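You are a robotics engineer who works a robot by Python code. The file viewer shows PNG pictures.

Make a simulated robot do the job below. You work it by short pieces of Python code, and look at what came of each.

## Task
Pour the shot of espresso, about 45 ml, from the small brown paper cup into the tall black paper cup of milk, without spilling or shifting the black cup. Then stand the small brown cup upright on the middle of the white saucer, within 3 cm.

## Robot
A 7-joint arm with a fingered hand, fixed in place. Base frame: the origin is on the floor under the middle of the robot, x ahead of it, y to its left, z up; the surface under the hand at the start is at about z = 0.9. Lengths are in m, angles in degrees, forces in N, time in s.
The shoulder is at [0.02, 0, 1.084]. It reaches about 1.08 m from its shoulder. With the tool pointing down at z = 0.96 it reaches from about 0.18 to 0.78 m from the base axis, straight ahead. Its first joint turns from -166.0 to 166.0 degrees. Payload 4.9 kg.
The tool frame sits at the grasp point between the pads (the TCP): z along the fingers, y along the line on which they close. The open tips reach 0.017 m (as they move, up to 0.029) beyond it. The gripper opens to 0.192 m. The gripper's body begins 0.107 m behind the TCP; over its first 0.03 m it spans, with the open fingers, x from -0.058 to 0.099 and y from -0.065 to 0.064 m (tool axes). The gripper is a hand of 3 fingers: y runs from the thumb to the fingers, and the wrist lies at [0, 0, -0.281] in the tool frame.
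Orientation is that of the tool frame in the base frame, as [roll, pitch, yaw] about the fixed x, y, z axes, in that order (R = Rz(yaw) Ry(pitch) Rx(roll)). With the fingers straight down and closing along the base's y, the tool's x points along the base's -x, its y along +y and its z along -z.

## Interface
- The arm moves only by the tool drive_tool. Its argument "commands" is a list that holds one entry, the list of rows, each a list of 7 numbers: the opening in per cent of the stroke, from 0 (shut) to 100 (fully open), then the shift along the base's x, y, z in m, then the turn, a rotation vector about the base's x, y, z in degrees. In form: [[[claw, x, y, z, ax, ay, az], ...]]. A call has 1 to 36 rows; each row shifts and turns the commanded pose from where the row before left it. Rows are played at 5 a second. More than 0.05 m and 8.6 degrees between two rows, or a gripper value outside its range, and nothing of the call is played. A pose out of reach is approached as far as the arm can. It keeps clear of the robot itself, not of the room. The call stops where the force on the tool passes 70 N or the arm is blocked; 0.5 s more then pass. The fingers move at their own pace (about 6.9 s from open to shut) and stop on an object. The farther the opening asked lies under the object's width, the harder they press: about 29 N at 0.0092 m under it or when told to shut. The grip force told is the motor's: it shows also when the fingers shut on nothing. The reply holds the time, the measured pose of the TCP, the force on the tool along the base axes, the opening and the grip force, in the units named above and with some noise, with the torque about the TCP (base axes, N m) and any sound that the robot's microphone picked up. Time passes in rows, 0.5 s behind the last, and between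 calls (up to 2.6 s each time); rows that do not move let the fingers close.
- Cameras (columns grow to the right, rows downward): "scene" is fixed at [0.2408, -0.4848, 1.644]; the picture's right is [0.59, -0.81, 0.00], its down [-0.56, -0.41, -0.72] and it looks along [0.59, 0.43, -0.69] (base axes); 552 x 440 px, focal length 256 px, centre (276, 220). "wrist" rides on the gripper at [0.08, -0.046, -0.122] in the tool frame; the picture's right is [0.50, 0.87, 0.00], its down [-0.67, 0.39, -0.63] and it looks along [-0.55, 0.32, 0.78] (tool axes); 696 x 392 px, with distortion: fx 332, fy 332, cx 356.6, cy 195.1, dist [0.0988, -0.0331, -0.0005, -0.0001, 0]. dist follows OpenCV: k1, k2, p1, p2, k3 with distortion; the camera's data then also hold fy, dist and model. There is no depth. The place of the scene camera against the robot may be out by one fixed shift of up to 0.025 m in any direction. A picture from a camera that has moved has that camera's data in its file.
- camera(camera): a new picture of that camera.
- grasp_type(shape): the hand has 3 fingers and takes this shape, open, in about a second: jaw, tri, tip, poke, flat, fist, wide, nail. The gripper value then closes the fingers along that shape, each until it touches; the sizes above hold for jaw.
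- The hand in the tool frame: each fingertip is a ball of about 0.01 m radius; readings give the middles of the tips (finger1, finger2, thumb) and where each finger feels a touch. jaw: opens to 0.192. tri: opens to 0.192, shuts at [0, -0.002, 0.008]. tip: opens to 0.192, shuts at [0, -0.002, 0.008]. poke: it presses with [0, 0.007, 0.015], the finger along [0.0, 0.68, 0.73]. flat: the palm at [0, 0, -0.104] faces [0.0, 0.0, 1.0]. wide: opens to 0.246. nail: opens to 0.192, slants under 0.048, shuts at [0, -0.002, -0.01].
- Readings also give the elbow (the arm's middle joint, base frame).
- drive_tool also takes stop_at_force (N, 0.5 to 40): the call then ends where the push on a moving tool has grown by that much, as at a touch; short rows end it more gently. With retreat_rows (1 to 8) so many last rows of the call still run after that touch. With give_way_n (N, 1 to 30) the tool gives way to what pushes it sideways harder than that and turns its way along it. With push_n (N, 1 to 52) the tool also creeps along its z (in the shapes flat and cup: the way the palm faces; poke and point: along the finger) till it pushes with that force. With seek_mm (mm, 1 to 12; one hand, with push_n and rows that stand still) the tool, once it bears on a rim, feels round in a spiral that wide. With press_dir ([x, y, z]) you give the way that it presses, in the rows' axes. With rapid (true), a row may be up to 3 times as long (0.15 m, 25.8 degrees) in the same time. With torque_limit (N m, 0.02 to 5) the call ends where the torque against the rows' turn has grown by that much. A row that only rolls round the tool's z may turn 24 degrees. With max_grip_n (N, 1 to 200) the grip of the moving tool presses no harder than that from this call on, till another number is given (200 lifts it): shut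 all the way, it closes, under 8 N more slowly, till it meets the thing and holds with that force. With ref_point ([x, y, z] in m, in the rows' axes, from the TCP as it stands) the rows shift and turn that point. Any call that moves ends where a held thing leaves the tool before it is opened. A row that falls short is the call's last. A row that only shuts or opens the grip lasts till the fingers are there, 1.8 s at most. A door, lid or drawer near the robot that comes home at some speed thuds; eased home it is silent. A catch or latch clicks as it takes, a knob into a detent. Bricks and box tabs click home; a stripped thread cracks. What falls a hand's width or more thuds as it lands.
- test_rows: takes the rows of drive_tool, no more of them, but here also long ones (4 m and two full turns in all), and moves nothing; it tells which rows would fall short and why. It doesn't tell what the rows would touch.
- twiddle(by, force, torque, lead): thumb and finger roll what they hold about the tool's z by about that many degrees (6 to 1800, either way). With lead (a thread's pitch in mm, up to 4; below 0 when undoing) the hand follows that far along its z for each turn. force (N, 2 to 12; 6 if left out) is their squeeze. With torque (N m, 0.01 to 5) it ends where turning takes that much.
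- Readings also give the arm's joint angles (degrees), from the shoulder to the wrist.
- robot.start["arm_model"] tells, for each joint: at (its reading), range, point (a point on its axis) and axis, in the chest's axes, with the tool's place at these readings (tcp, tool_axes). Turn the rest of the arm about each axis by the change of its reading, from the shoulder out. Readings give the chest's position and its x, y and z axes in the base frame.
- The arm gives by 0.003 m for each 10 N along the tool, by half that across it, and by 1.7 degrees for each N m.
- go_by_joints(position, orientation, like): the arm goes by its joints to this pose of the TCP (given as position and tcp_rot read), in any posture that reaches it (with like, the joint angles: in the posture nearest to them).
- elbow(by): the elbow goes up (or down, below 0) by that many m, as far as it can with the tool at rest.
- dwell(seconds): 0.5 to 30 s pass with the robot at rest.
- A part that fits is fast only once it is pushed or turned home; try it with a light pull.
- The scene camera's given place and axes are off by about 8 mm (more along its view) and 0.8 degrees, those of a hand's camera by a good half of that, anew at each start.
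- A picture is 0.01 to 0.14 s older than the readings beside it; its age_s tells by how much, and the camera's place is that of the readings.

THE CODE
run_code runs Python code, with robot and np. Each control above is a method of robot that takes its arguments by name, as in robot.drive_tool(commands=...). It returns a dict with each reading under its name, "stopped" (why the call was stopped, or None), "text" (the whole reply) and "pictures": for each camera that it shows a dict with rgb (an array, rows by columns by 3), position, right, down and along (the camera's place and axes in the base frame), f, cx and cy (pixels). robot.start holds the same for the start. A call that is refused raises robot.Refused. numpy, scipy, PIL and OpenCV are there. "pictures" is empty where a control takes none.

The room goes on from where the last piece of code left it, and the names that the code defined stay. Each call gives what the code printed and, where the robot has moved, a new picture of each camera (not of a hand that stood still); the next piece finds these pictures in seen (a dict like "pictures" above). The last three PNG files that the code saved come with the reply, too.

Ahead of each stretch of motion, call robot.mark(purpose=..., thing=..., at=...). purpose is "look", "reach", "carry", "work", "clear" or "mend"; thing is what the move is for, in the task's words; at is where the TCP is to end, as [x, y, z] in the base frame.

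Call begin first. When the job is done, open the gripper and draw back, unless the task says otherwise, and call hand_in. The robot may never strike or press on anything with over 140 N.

Request:
begin()

```text
The code runs in /workdir/runs/start0.
clock: 0.0
position: [0.4413, 0.3256, 1.2279]
tcp_rot: [179.9, 0.0, 180.0]
ft_force: [0.7, -0.7, -0.3]
moment: [0.0, 0.02, -0.01]
gripper_width: 0.1921
grasp_force: 0.1
shape: jaw
fingertips: [[0.0909, 0.0527, 0.0085], [-0.0911, 0.053, 0.0074], [0.0001, -0.1063, 0.0077]]
joint angles: [-45.0, 11.8, 0.0, 72.7, 0.0, 95.5, -45.0]
elbow: [0.0983, 0.077, 1.4286]
chest position: [0.0011, -0.0001, 1.0846]
chest axes: [[1.0, 0.0, 0.0], [0.0, 1.0, -0.0001], [0.0, 0.0001, 1.0]]
at 0 s; pictures: scene, wrist
```

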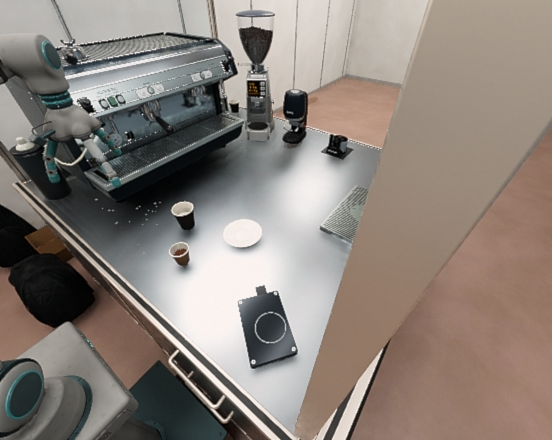

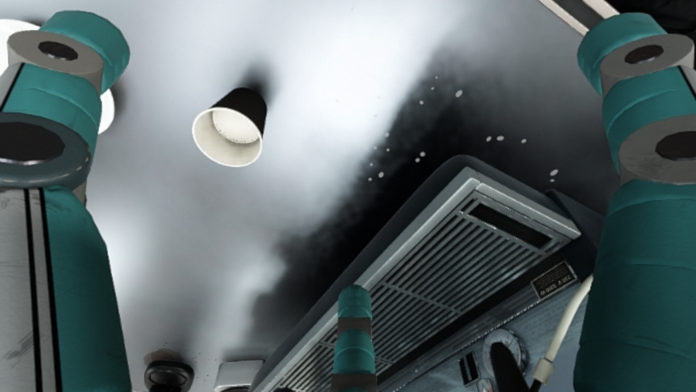

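```python
from PIL import Image
import cv2
print(robot.start.keys())
print(robot.start['arm_model'])
for k,p in robot.start['pictures'].items():
    print(k,{a:b for a,b in p.items() if a!='rgb'})
S=robot.start['pictures']['scene'];W=robot.start['pictures']['wrist']
Image.fromarray(S['rgb']).resize((1656,1320),Image.LANCZOS).save('s.png')
Image.fromarray(S['rgb'][185:285,150:280]).resize((1300,1000),Image.BICUBIC).save('sc.png')
Image.fromarray(W['rgb']).resize((1392,784),Image.LANCZOS).save('w.png')
```

```text
dict_keys(['stopped', 'text', 'clock', 'position', 'tcp_rot', 'ft_force', 'moment', 'gripper_width', 'grasp_force', 'shape', 'fingertips', 'joint angles', 'elbow', 'chest position', 'chest axes', 'pictures', 'arm_model'])
{'at': [-45.02, 11.8, 0.0, 72.66, -0.01, 95.54, -44.98], 'range': [[-164.0, 164.0], [-84.0, 118.0], [-26.0, 95.0], [2.0, 147.0], [-164.0, 164.0], [-115.0, 115.0], [-172.0, 172.0]], 'point': [[0.02, -0.0001, -0.1732], [0.02, -0.0001, 0.0002], [0.0461, 0.0261, 0.1773], [0.0996, 0.0796, 0.3462], [0.1918, 0.1718, 0.3987], [0.4416, 0.3252, 0.4264], [0.4416, 0.3252, 0.3564]], 'axis': [[0.0, 0.0001, -1.0], [-0.7073, 0.7069, 0.0], [-0.7073, 0.7069, 0.0], [-0.7073, 0.7069, 0.0], [0.7036, 0.704, 0.0967], [-0.7073, 0.7069, -0.0001], [0.0002, 0.0, -1.0]], 'slides': [False, False, False, False, False, False, False], 'tcp': [0.4416, 0.3253, 0.1453], 'tool_axes': [[-1.0, 0.0001, -0.0002], [0.0001, 1.0, 0.0], [0.0002, 0.0, -1.0]]}
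scene {'position': array([ 0.2408, -0.4848,  1.644 ]), 'right': array([ 0.5889, -0.8082,  0.    ]), 'down': array([-0.5568, -0.4057, -0.7248]), 'along': array([ 0.5858,  0.4268, -0.6889]), 'f': 255.5, 'cx': 276.0, 'cy': 220.0, 'age_s': 0.035}
wrist {'position': array([0.3615, 0.281 , 1.3519]), 'right': array([-5.008e-01,  8.656e-01, -5.000e-04]), 'down': array([0.671 , 0.3884, 0.6316]), 'along': array([ 0.5469,  0.3159, -0.7753]), 'f': 332.0, 'cx': 356.6, 'cy': 195.1, 'fy': 332.0, 'dist': array([ 0.0988, -0.0331, -0.0005, -0.0001,  0.    ]), 'model': 'radial', 'age_s': 0.031}
at 0 s; pictures: s.png, sc.png, w.png
```

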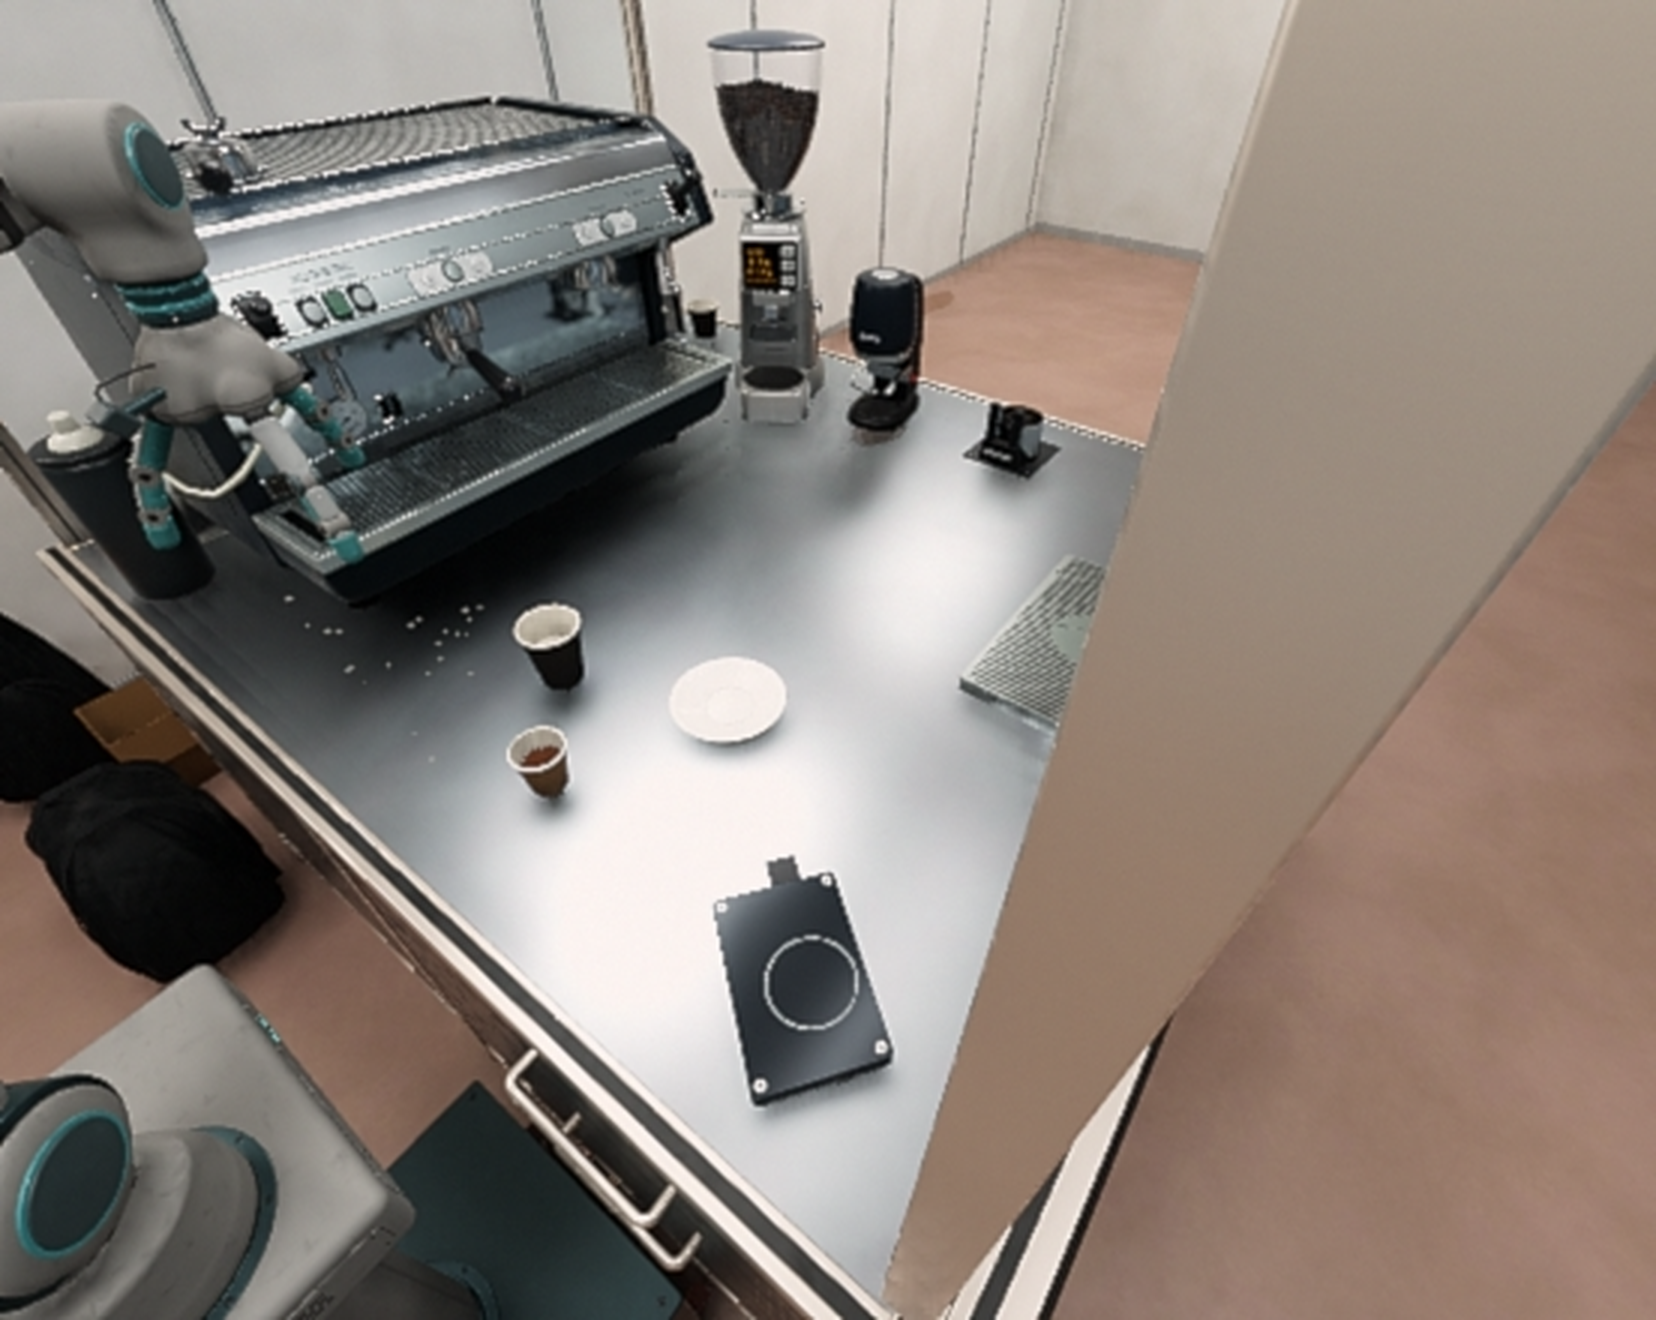

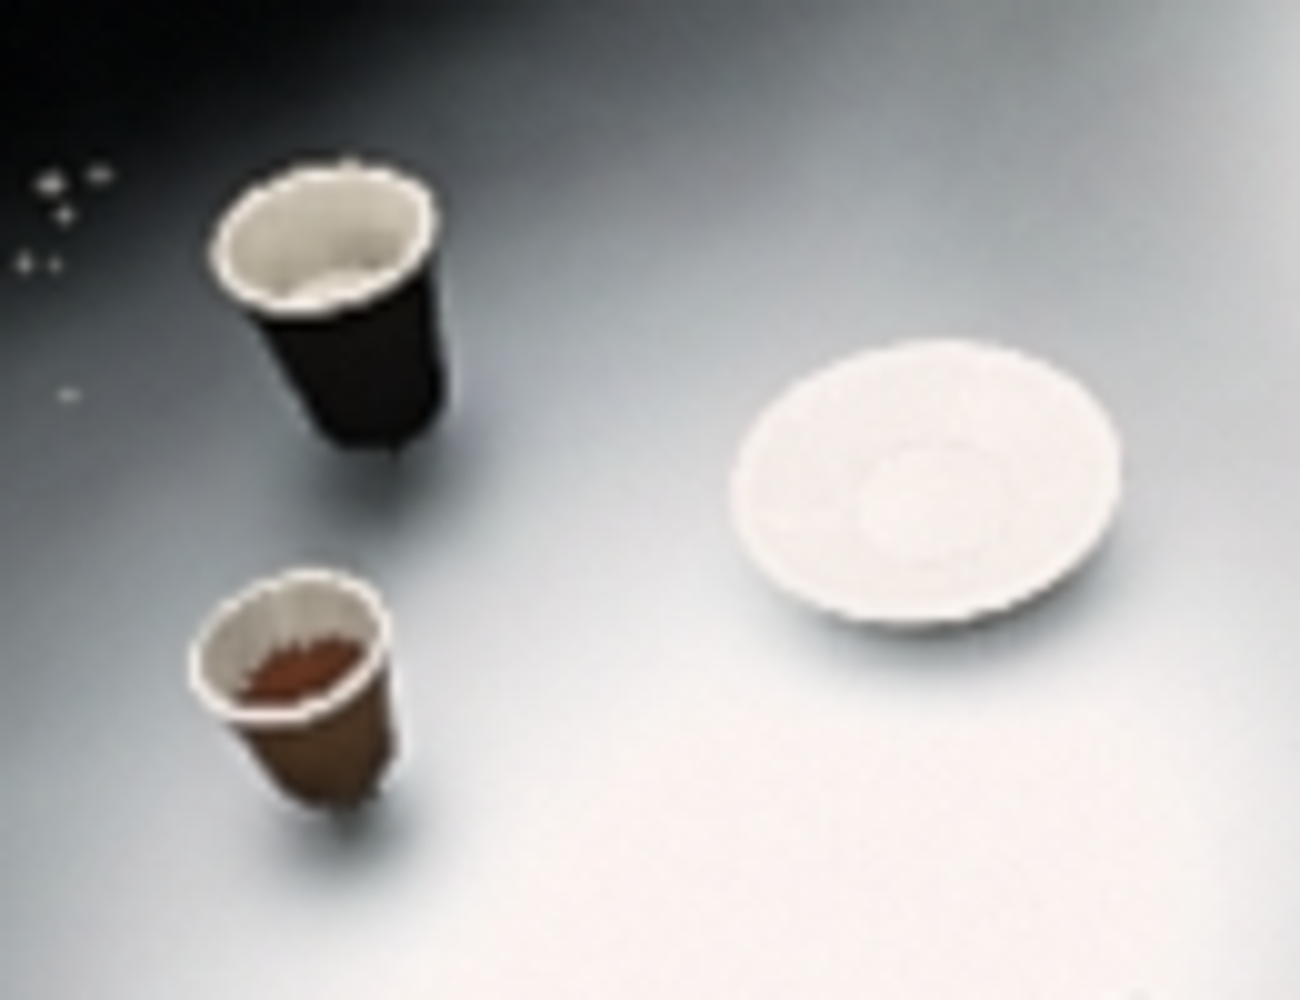

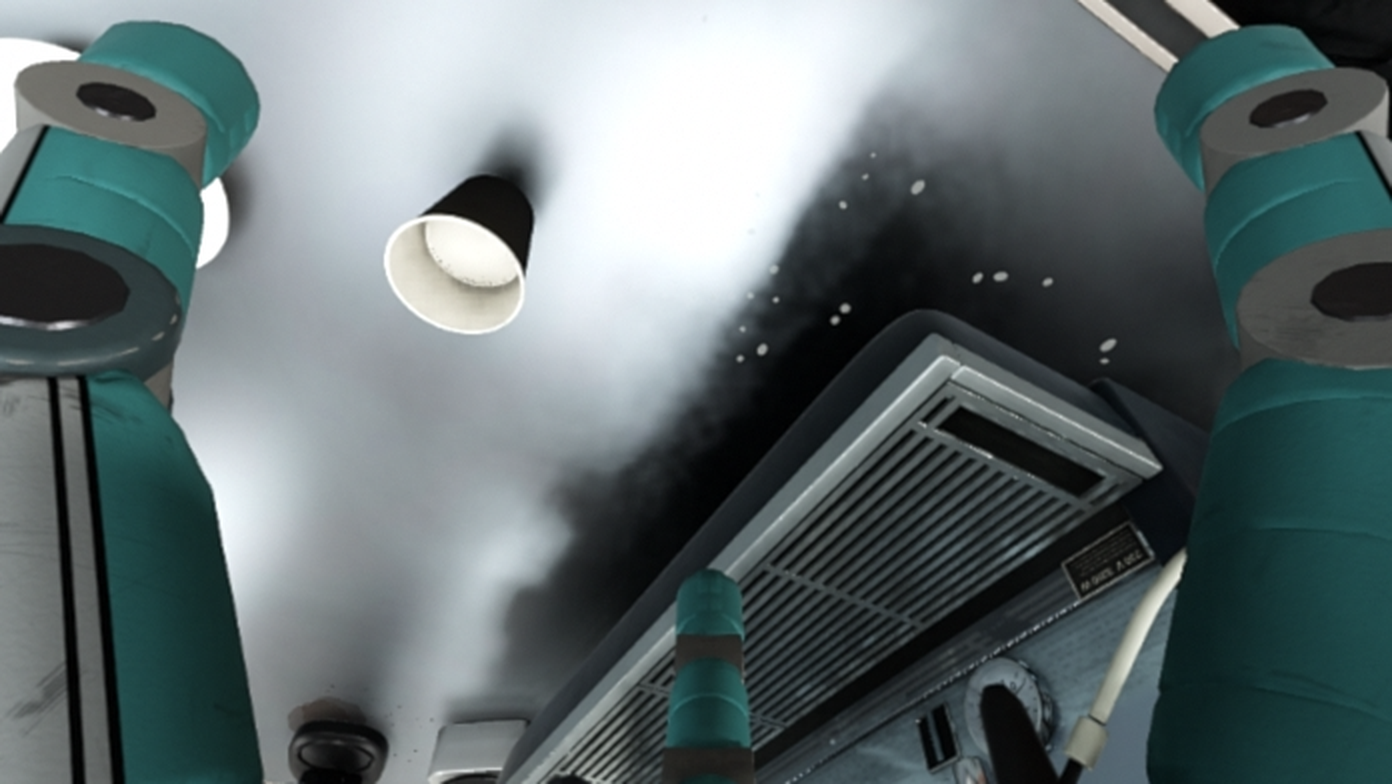

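```python
from scipy.spatial.transform import Rotation as Rot
from scipy.optimize import least_squares
def ray(c,u,v):
    if 'dist' in c:
        K=np.array([[c['f'],0,c['cx']],[0,c['fy'],c['cy']],[0,0,1]])
        x,y=cv2.undistortPoints(np.array([[[u,v]]],float),K,np.array(c['dist']))[0,0]
    else: x,y=(u-c['cx'])/c['f'],(v-c['cy'])/c['f']
    d=c['right']*x+c['down']*y+c['along']; return d/np.linalg.norm(d)
def onz(c,u,v,z):
    d=ray(c,u,v); return c['position']+d*(z-c['position'][2])/d[2]
def proj(c,P):
    P=np.atleast_2d(P)-c['position']
    X=np.stack([P@c['right'],P@c['down'],P@c['along']],1)
    x,y=X[:,0]/X[:,2],X[:,1]/X[:,2]
    if 'dist' in c:
        k1,k2,p1,p2,k3=c['dist'];r2=x*x+y*y;g=1+k1*r2+k2*r2**2
        x,y=x*g+2*p1*x*y+p2*(r2+2*x*x),y*g+p1*(r2+2*y*y)+2*p2*x*y
    return np.stack([x*c['f']+c['cx'],y*c.get('fy',c['f'])+c['cy']],1)
def tri(obs):
    A=np.zeros((3,3));b=np.zeros(3)
    for c,u,v in obs:
        d=ray(c,u,v);M=np.eye(3)-np.outer(d,d);A+=M;b+=M@c['position']
    P=np.linalg.solve(A,b)
    return P,[np.linalg.norm(np.cross(P-c['position'],ray(c,u,v))) for c,u,v in obs]
np.set_printoptions(precision=4,suppress=True)
# average still pictures for less grain
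def avg(name,n=8):
    ps=[robot.camera(camera=name)['pictures'][name] for i in range(n)]
    p=dict(ps[-1]);p['rgb']=np.mean([q['rgb'].astype(float) for q in ps],0).round().astype(np.uint8);return p
S=avg('scene',4);W=avg('wrist',4)
print('black rim',tri([(S,150+32.5,185+23.8),(W,455/2,274/2)]))
for u,v in [(762,350),(740,358),(742,329),(776,299),(774,269),(844,308),(835,320),(917,187),(843,205),(977,277),(1000,276),(1047,282),(1108,345)]:
    P=onz(W,u/2,v/2,0.9);print((u,v),P,proj(S,P)*3)
print('brown base',onz(S,150+33.5,185+76,0.9),'saucer',onz(S,150+93,185+50,0.905),'black base',onz(S,150+37.5,185+40,.9))
def crop(c,u0,v0,u1,v1,k,name,pts=None):
    im=np.array(Image.fromarray(c['rgb'][v0:v1,u0:u1]).resize(((u1-u0)*k,(v1-v0)*k),Image.BICUBIC))
    if pts is not None:
        for u,v in pts: cv2.circle(im,(int(round((u-u0)*k)),int(round((v-v0)*k))),1,(255,0,0),-1)
    Image.fromarray(im).save(name)
crop(S,85,185,205,275,10,'sc.png');crop(W,170,60,580,200,4,'w.png')
```

```text
black rim (array([0.6256, 0.2475, 0.9895]), [np.float64(0.007120510985568309), np.float64(0.00712051098556828)])
(762, 350) [0.6223 0.4787 0.9   ] [[457.8369 617.1848]]
(740, 358) [0.6386 0.4672 0.9   ] [[471.9126 614.4527]]
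(742, 329) [0.6128 0.4532 0.9   ] [[462.6003 627.1806]]
(776, 299) [0.5753 0.4616 0.9   ] [[436.7239 638.6794]]
(774, 269) [0.5541 0.4456 0.9   ] [[430.0868 651.1412]]
(844, 308) [0.5554 0.5128 0.9   ] [[404.0067 632.222 ]]
(835, 320) [0.5681 0.5135 0.9   ] [[411.5705 627.4652]]
(917, 187) [0.4523 0.4965 0.9   ] [[342.4007 677.0013]]
(843, 205) [0.4876 0.46   0.9   ] [[381.0904 673.391 ]]
(977, 277) [0.4839 0.583  0.9   ] [[331.2519 639.75  ]]
(1000, 276) [0.475  0.5972 0.9   ] [[320.0553 639.226 ]]
(1047, 282) [0.4618 0.6313 0.9   ] [[298.9233 634.9161]]
(1108, 345) [0.4795 0.7179 0.9   ] [[281.2649 606.3345]]
brown base [0.5025 0.1198 0.9   ] saucer [0.7228 0.0278 0.905 ] black base [0.6333 0.2547 0.9   ]
at 0 s; pictures: sc.png, w.png
```

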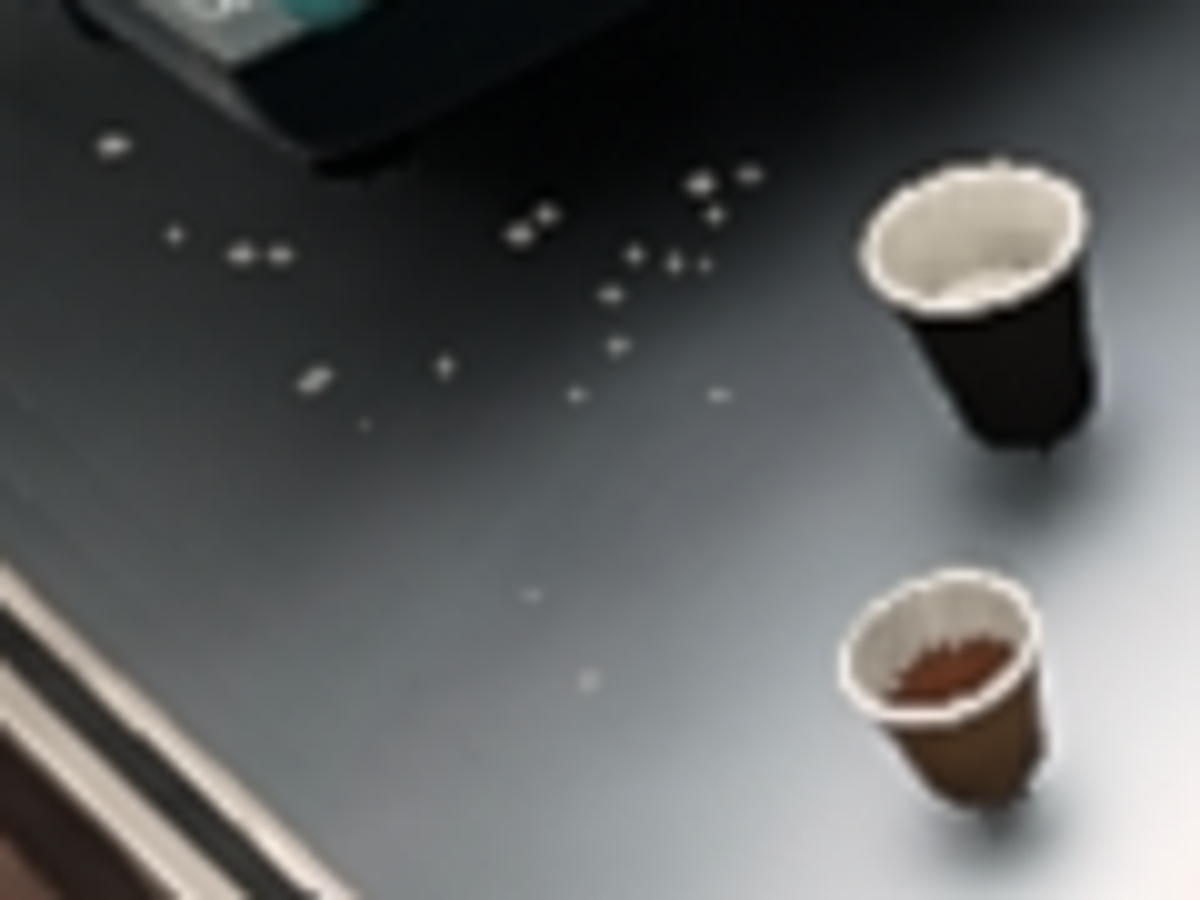

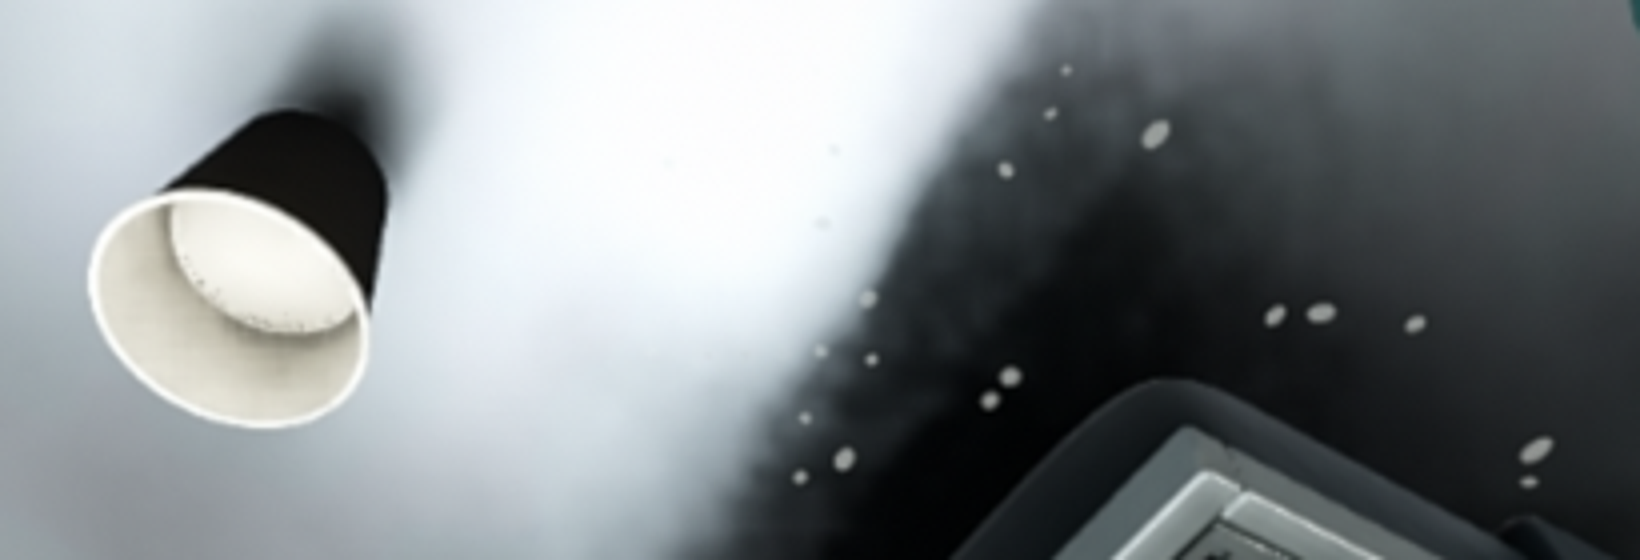

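```python
M=[((701,183),(845,459)),((749,174),(800,477)),((715,214),(805,418)),((634,254),(872,359)),((674,263),(821,351)),((611,294),(868,298)),((519,234),(1010,376)),((546,213),(990,401)),((315,379),(1156,134)),((445,366),(1006,170)),((280,254),(1275,315)),((241,254),(1321,313)),((175,234),(1415,324)),((112,145),(1536,450))]
MS=np.array([[85+a[0]/10,185+a[1]/10] for a,b in M]);MW=np.array([[170+b[0]/4,60+b[1]/4] for a,b in M])
for a,b in zip(MS,MW): print(tri([(S,*a),(W,*b)]))
R0=Rot.from_euler('xyz',robot.start['tcp_rot'],degrees=True).as_matrix()
tips=np.array(robot.start['position'])+np.array(robot.start['fingertips'])@R0.T
print(tips,proj(S,tips))
crop(S,20,80,150,200,9,'sc.png',proj(S,tips))
crop(W,180,75,280,175,10,'w.png')
```

```text
(array([0.6317, 0.4817, 0.8979]), [np.float64(0.007633428015813837), np.float64(0.007633428015813683)])
(array([0.6493, 0.4706, 0.8971]), [np.float64(0.007248046796028933), np.float64(0.007248046796029004)])
(array([0.621 , 0.4551, 0.9004]), [np.float64(0.007589766610144857), np.float64(0.007589766610144662)])
(array([0.5846, 0.4636, 0.8987]), [np.float64(0.007512080833715325), np.float64(0.007512080833715323)])
(array([0.5915, 0.4442, 0.8987]), [np.float64(0.007398873361624724), np.float64(0.007398873361624718)])
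(array([0.562 , 0.4462, 0.901 ]), [np.float64(0.007715998072193987), np.float64(0.0077159980721939305)])
(array([0.5622, 0.5143, 0.901 ]), [np.float64(0.006956134525028018), np.float64(0.006956134525028044)])
(array([0.5755, 0.5137, 0.9032]), [np.float64(0.007787374354673512), np.float64(0.007787374354673874)])
(array([0.4573, 0.4927, 0.9083]), [np.float64(0.006918396178014498), np.float64(0.006918396178014578)])
(array([0.4933, 0.4575, 0.9066]), [np.float64(0.0072819315125336554), np.float64(0.007281931512533493)])
(array([0.4896, 0.5782, 0.9085]), [np.float64(0.007634467279794435), np.float64(0.007634467279794287)])
(array([0.4801, 0.5916, 0.909 ]), [np.float64(0.007086392596336231), np.float64(0.00708639259633629)])
(array([0.4669, 0.6198, 0.9149]), [np.float64(0.008487947723843606), np.float64(0.00848794772384364)])
(array([0.4834, 0.7049, 0.9137]), [np.float64(0.007331729548818156), np.float64(0.007331729548818131)])
[[0.3504 0.3783 1.2195]
 [0.5324 0.3786 1.2206]
 [0.4412 0.2193 1.22  ]] [[ 52.9205 183.5238]
 [114.2506 156.7364]
 [113.6844 187.6351]]
at 0 s; pictures: sc.png, w.png
```

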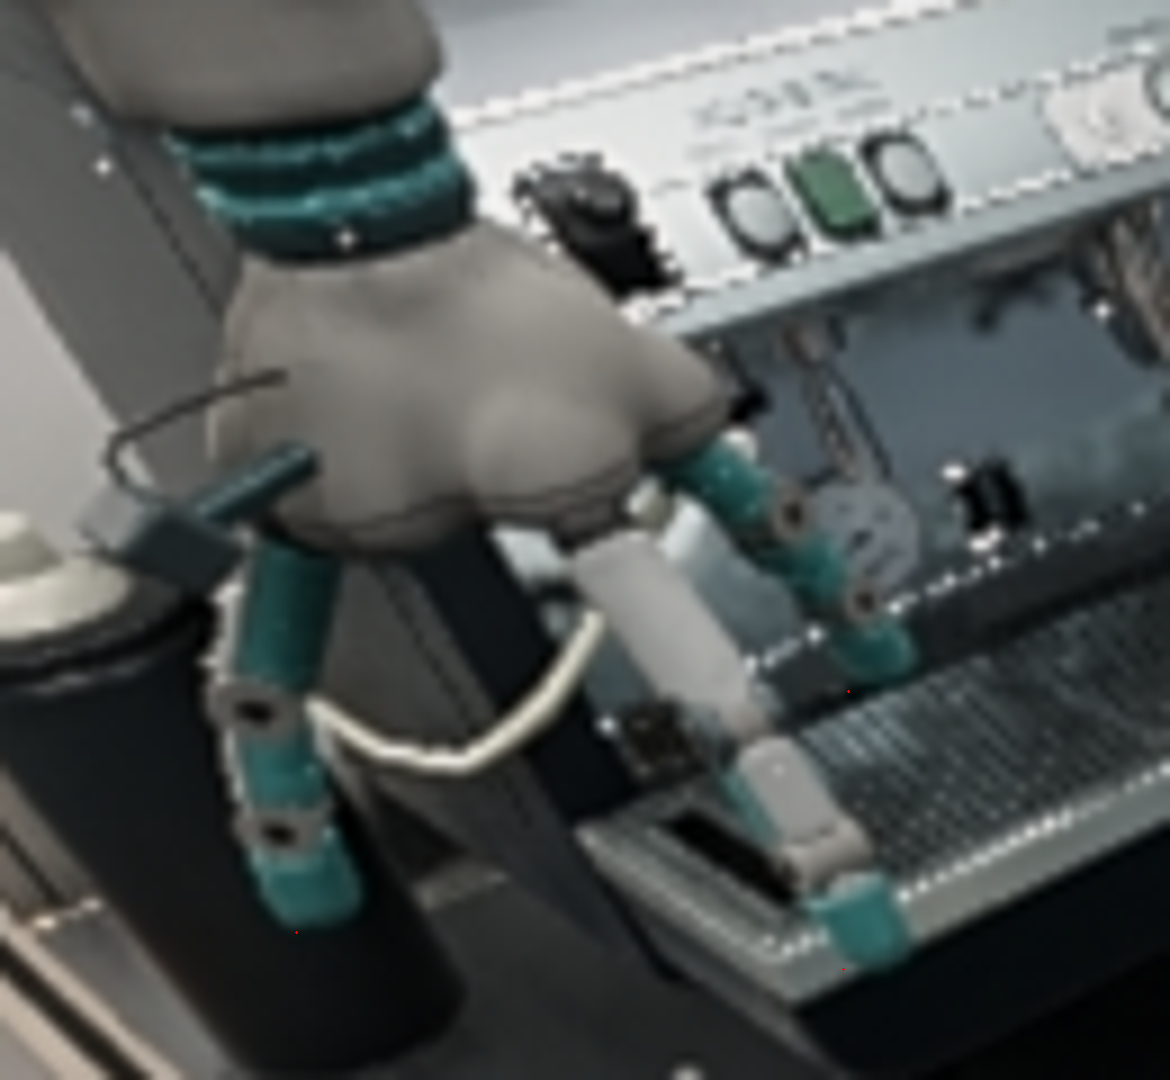

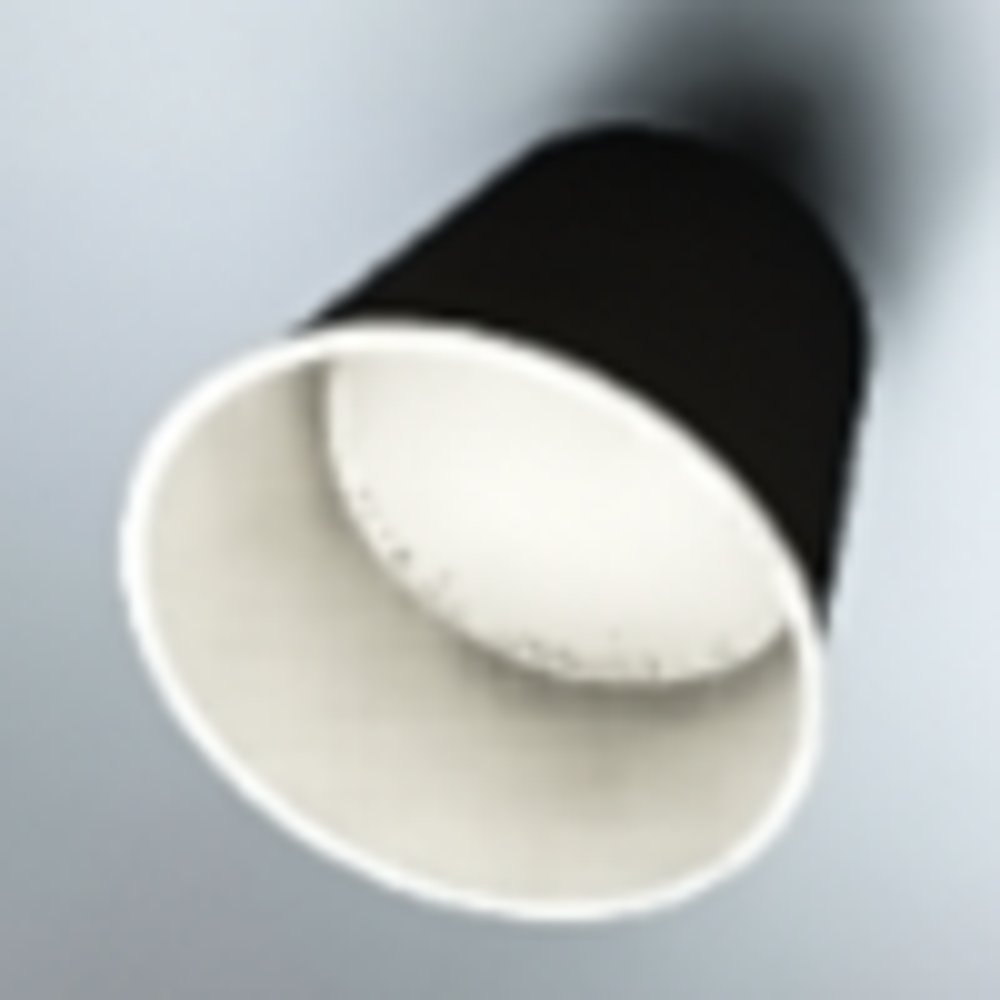

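```python
def adj(c,dp,dr):
    R=Rot.from_rotvec(dr).as_matrix();c=dict(c)
    c['position']=c['position']+dp
    for k in('right','down','along'):c[k]=R@c[k]
    return c
def adjw(c,dp,dr):
    A=np.stack([c['right'],c['down'],c['along']],1);return adj(c,A@dp,A@dr)
def cp(pts,u0,v0,k): return np.array(pts,float)/k+[u0,v0]
tipS=cp([(310,888),(878,650),(862,930)],20,80,9)
bkW=cp([(135,550),(165,445),(230,380),(320,345),(420,335),(530,360),(640,415),(740,500),(800,610),(812,700),(780,810),(690,885),(570,910),(440,890),(320,830),(220,740),(160,650)],180,75,10)
bkWb=cp([(560,140),(620,122),(700,140),(790,200),(850,280),(868,340)],180,75,10)
bkS=cp([(868,255),(890,210),(940,180),(1000,170),(1055,182),(1080,220),(1055,265),(1000,295),(940,308),(890,293)],85,185,10)
bkSb=cp([(975,437),(1020,450),(1065,440),(1093,405)],85,185,10)
brS=cp([(847,665),(870,620),(915,587),(965,575),(1015,590),(1034,630),(1015,672),(970,705),(920,717),(868,702)],85,185,10)
brSb=cp([(945,795),(985,808),(1025,790),(1043,755)],85,185,10)
saS=cp([(731,490),(760,420),(840,362),(940,340),(1040,362),(1105,420),(1121,470),(1095,540),(1020,595),(920,622),(820,606),(755,555)],150,185,10)
def circ_res(c,pts,C,r):
    out=[]
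    for u,v in pts:
        P=onz(c,u,v,C[2]);d=P-C;Q=C+d/np.linalg.norm(d)*r
        t=np.cross([0,0,1],d);t/=np.linalg.norm(t)
        a,b=proj(c,[Q,Q+t*1e-4]);tt=(b-a)/np.linalg.norm(b-a)
        e=np.array([u,v])-a;out.append(e[0]*tt[1]-e[1]*tt[0])
    return np.array(out)
def res(x):
    s=adj(S,x[0:3],x[3:6]);w=adjw(W,x[6:9],x[9:12]);z=x[12]
    r=[x[0:3]/0.014,x[3:6]/np.radians(.6),x[6:9]/0.004,x[9:12]/np.radians(.35),[(z-.9)/0.008]]
    P=np.array([onz(w,*m,z) for m in MW]);r.append((proj(s,P)-MS).ravel()/0.4)
    r.append((proj(s,tips)-tipS).ravel()/1.2)
    bx,by,bh,br,bb=x[13:18]
    r+= [circ_res(w,bkW,np.array([bx,by,z+bh]),br)/.4,circ_res(s,bkS,np.array([bx,by,z+bh]),br)/.4,circ_res(w,bkWb,np.array([bx,by,z]),bb)/.8,circ_res(s,bkSb,np.array([bx,by,z]),bb)/.8]
    bx,by,bh,br,bb=x[18:23]
    r+= [circ_res(s,brS,np.array([bx,by,z+bh]),br)/.4,circ_res(s,brSb,np.array([bx,by,z]),bb)/.6,[(bb/br-.68)/.05]]
    r.append(circ_res(s,saS,np.array([x[23],x[24],z+.018]),x[25])/.5)
    return np.concatenate(r)
x0=np.r_[np.zeros(12),.9,.625,.25,.09,.04,.028,.5,.12,.06,.03,.02,.72,.03,.07]
f=least_squares(res,x0,x_scale=0.01);x=f.x
sd=np.sqrt(np.diag(np.linalg.inv(f.jac.T@f.jac)))
print(f.cost);print(x[:3],np.degrees(x[3:6]),x[6:9],np.degrees(x[9:12]));print(x[12:]);print(sd[12:])
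print(proj(W,tips)*2)
Sc=adj(S,x[:3],x[3:6])
for n,(u,v,z) in dict(scale1=(715,900,.92),scale2=(833,870,.92),scale3=(893,1055,.92),scale4=(752,1100,.92),edge1=(40,555,.9),edge2=(860,1310,.9),edge3=(500,935,.9),post=(885,1290,.9),tray=(325,575,1.0),tray2=(730,365,1.0),mat=(960,685,.91)).items(): print(n,onz(Sc,u/3,v/3,z))
```

```text
9.46869576767847
[-0.003   0.0043 -0.0093] [-0.1362  0.1044  0.436 ] [-0.0009 -0.0016  0.0008] [ 0.0197 -0.0901  0.0153]
[0.8977 0.6184 0.2474 0.091  0.039  0.0273 0.4912 0.1157 0.0644 0.0305
 0.0201 0.71   0.029  0.0746]
[0.0053 0.0037 0.0039 0.0019 0.0005 0.0009 0.003  0.0046 0.0031 0.0006
 0.0014 0.0053 0.0045 0.0011]
[[1206.04     97.7369]
 [ 710.1501  596.513 ]
 [ 196.2683   91.8411]]
scale1 [ 0.4869 -0.1539  0.92  ]
scale2 [ 0.586 -0.23   0.92 ]
scale3 [ 0.4702 -0.3801  0.92  ]
scale4 [ 0.3694 -0.3041  0.92  ]
edge1 [0.2943 1.1458 0.9   ]
edge2 [ 0.3142 -0.454   0.9   ]
edge3 [0.3364 0.0032 0.9   ]
post [ 0.3346 -0.4625  0.9   ]
tray [0.4998 0.5605 1.    ]
tray2 [1.3428 0.5814 1.    ]
mat [ 0.9131 -0.1987  0.91  ]
at 0 s; pictures: none, as the robot has not moved
```

```python
Rd=np.diag([-1.,1,-1])
def Rz(a): return Rot.from_euler('z',a,degrees=True).as_matrix()
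PHI=70.
Rg=Rz(PHI-150)@Rd
dvec=-np.array([np.cos(np.radians(PHI)),np.sin(np.radians(PHI)),0])
tax=np.cross([0,0,1],dvec)
def Rt(th): return Rot.from_rotvec(tax*np.radians(th)).as_matrix()
print('lip dir in tool',Rg.T@dvec)
cmd=dict(p=np.array(robot.start['position']),R=Rd.copy())
def mkrows(poses,p=None,R=None):
    p=cmd['p'] if p is None else p;R=cmd['R'] if R is None else R;rows=[]
    for g,q,Q in poses:
        rows.append([float(g),*map(float,q-p),*map(float,Rot.from_matrix(Q@R.T).as_rotvec(degrees=True))]);p,R=q,Q
    return rows
BR=np.array([.4912,.1157]);BK=np.array([.6184,.2474]);SA=np.array([.710,.029])
lip0=dvec*0.031+np.array([0,0,0.002])
def pourpose(th,h,back):
    L=np.r_[BK,.99+h]-dvec*back
    return L-Rt(th)@lip0,Rt(th)@Rg
poses=[(50,np.r_[BR,1.04],Rg),(50,np.r_[BR,.962],Rg),(28,np.r_[BR,1.08],Rg)]+[(28,*pourpose(t,h,.012)) for t,h in[(10,.08),(30,.05),(50,.03),(70,.02),(90,.02),(105,.03),(70,.03),(30,.07)]]+[(28,np.r_[SA,1.03],Rg),(28,np.r_[SA,.965],Rg),(50,np.r_[SA,1.1],Rg)]
r=robot.test_rows(commands=[mkrows(poses)]);print(r['text'])
```

```text
lip dir in tool [-0.866 -0.5    0.   ]
every row is in reach
fingertips at the last pose, as now bent (base frame): [[0.747, 0.128, 1.093], [0.778, -0.051, 1.093], [0.606, 0.011, 1.093]]
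at 0 s; pictures: scene, wrist
```

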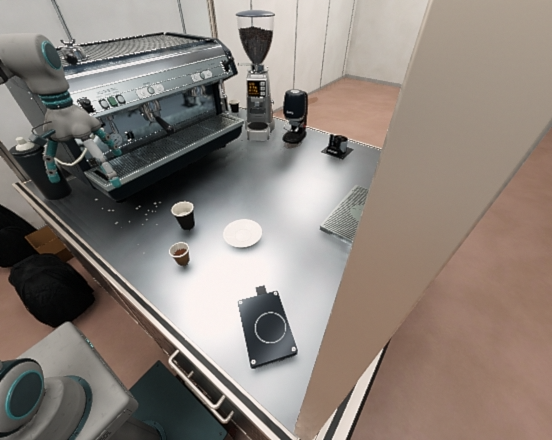

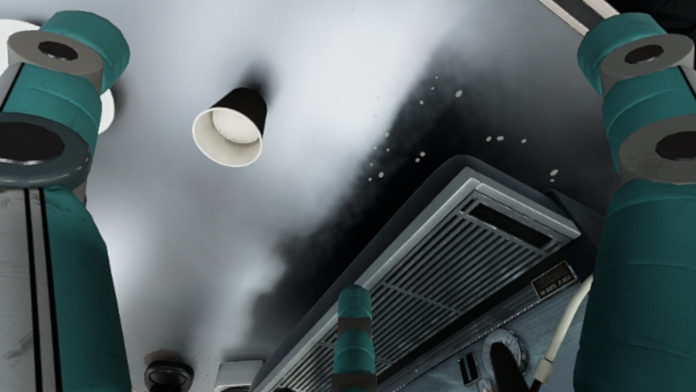

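```python
def ss(t): t=np.clip(t,0,1);return t*t*(3-2*t)
def slerp(A,B,s): return Rot.from_rotvec(Rot.from_matrix(B@A.T).as_rotvec()*s).as_matrix()@A
def bez(P,s):
    P=[np.array(p,float) for p in P]
    while len(P)>1:P=[a*(1-s)+b*s for a,b in zip(P,P[1:])]
    return P[0]
def go(poses,**k):
    r=robot.drive_tool(commands=[mkrows(poses)],**k)
    cmd['p'],cmd['R']=poses[-1][1].copy(),poses[-1][2].copy()
    print(r['text']);print('stopped',r['stopped'],'cmd',cmd['p']);return r
H=np.r_[BR,1.03];p0=cmd['p'].copy();n=18
poses=[(max(52,100-48*i/16),bez([p0,np.r_[BR,1.17],H],ss(i/n)),slerp(Rd,Rg,ss(i/n))) for i in range(1,n+1)]
robot.mark(purpose='reach',thing='small brown paper cup',at=[float(BR[0]),float(BR[1]),.962])
r1=go(poses)
```

```text
clock: 4.0
position: [0.4928, 0.1163, 1.0306]
tcp_rot: [180.0, 0.0, 99.9]
ft_force: [0.3, -1.1, -0.1]
moment: [0.02, 0.02, 0.0]
gripper_width: 0.0986
grasp_force: 0.1
shape: jaw
fingertips: [[0.051, 0.0298, 0.0084], [-0.0514, 0.0301, 0.0077], [0.0006, -0.0591, 0.0082]]
joint angles: [-21.9, -0.6, 13.0, 99.6, 0.0, 68.0, 12.0]
elbow: [0.089, 0.0265, 1.4318]
joints allow a turn about the tool's z of: [160.0, -180.0]
chest position: [0.0011, -0.0001, 1.0846]
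chest axes: [[1.0, 0.0, 0.0], [0.0, 1.0, 0.0], [0.0, 0.0, 1.0]]
stopped None cmd [0.4912 0.1157 1.03  ]
at 4 s; pictures: scene, wrist
```

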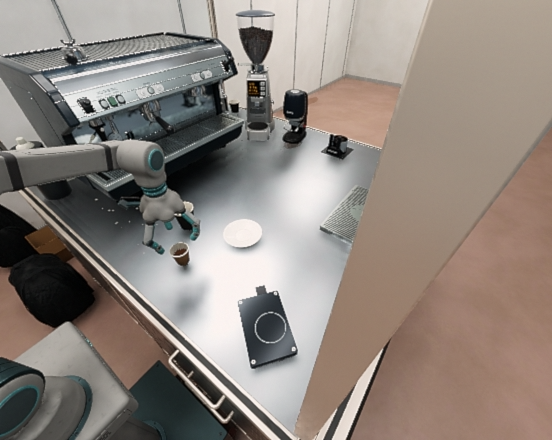

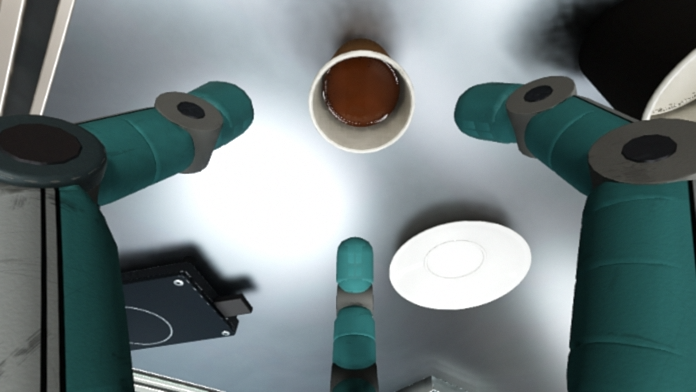

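```python
rr=robot.camera(camera='wrist');print(rr['text'])
W1=avg('wrist',4);S1=avg('scene',4)
print({a:b for a,b in W1.items() if a!='rgb'})
print({a:b for a,b in seen['wrist'].items() if a!='rgb'})
crop(W1,295,25,430,165,8,'w.png');crop(W1,380,205,545,320,7,'w2.png');crop(S1,105,130,225,275,8,'sc.png')
```

```text
taken
{'position': array([0.4322, 0.1881, 1.1534]), 'right': array([ 0.766 ,  0.6428, -0.0017]), 'down': array([ 0.4987, -0.5927,  0.6323]), 'along': array([ 0.4055, -0.4853, -0.7746]), 'f': 332.0, 'cx': 356.6, 'cy': 195.1, 'fy': 332.0, 'dist': array([ 0.0988, -0.0331, -0.0005, -0.0001,  0.    ]), 'model': 'radial', 'age_s': 0.026}
{'position': array([0.4322, 0.1881, 1.1534]), 'right': array([ 0.766 ,  0.6428, -0.0017]), 'down': array([ 0.4987, -0.5927,  0.6323]), 'along': array([ 0.4055, -0.4853, -0.7746]), 'f': 332.0, 'cx': 356.6, 'cy': 195.1, 'fy': 332.0, 'dist': array([ 0.0988, -0.0331, -0.0005, -0.0001,  0.    ]), 'model': 'radial', 'age_s': 0.026}
at 4 s; pictures: w.png, w2.png, sc.png
```

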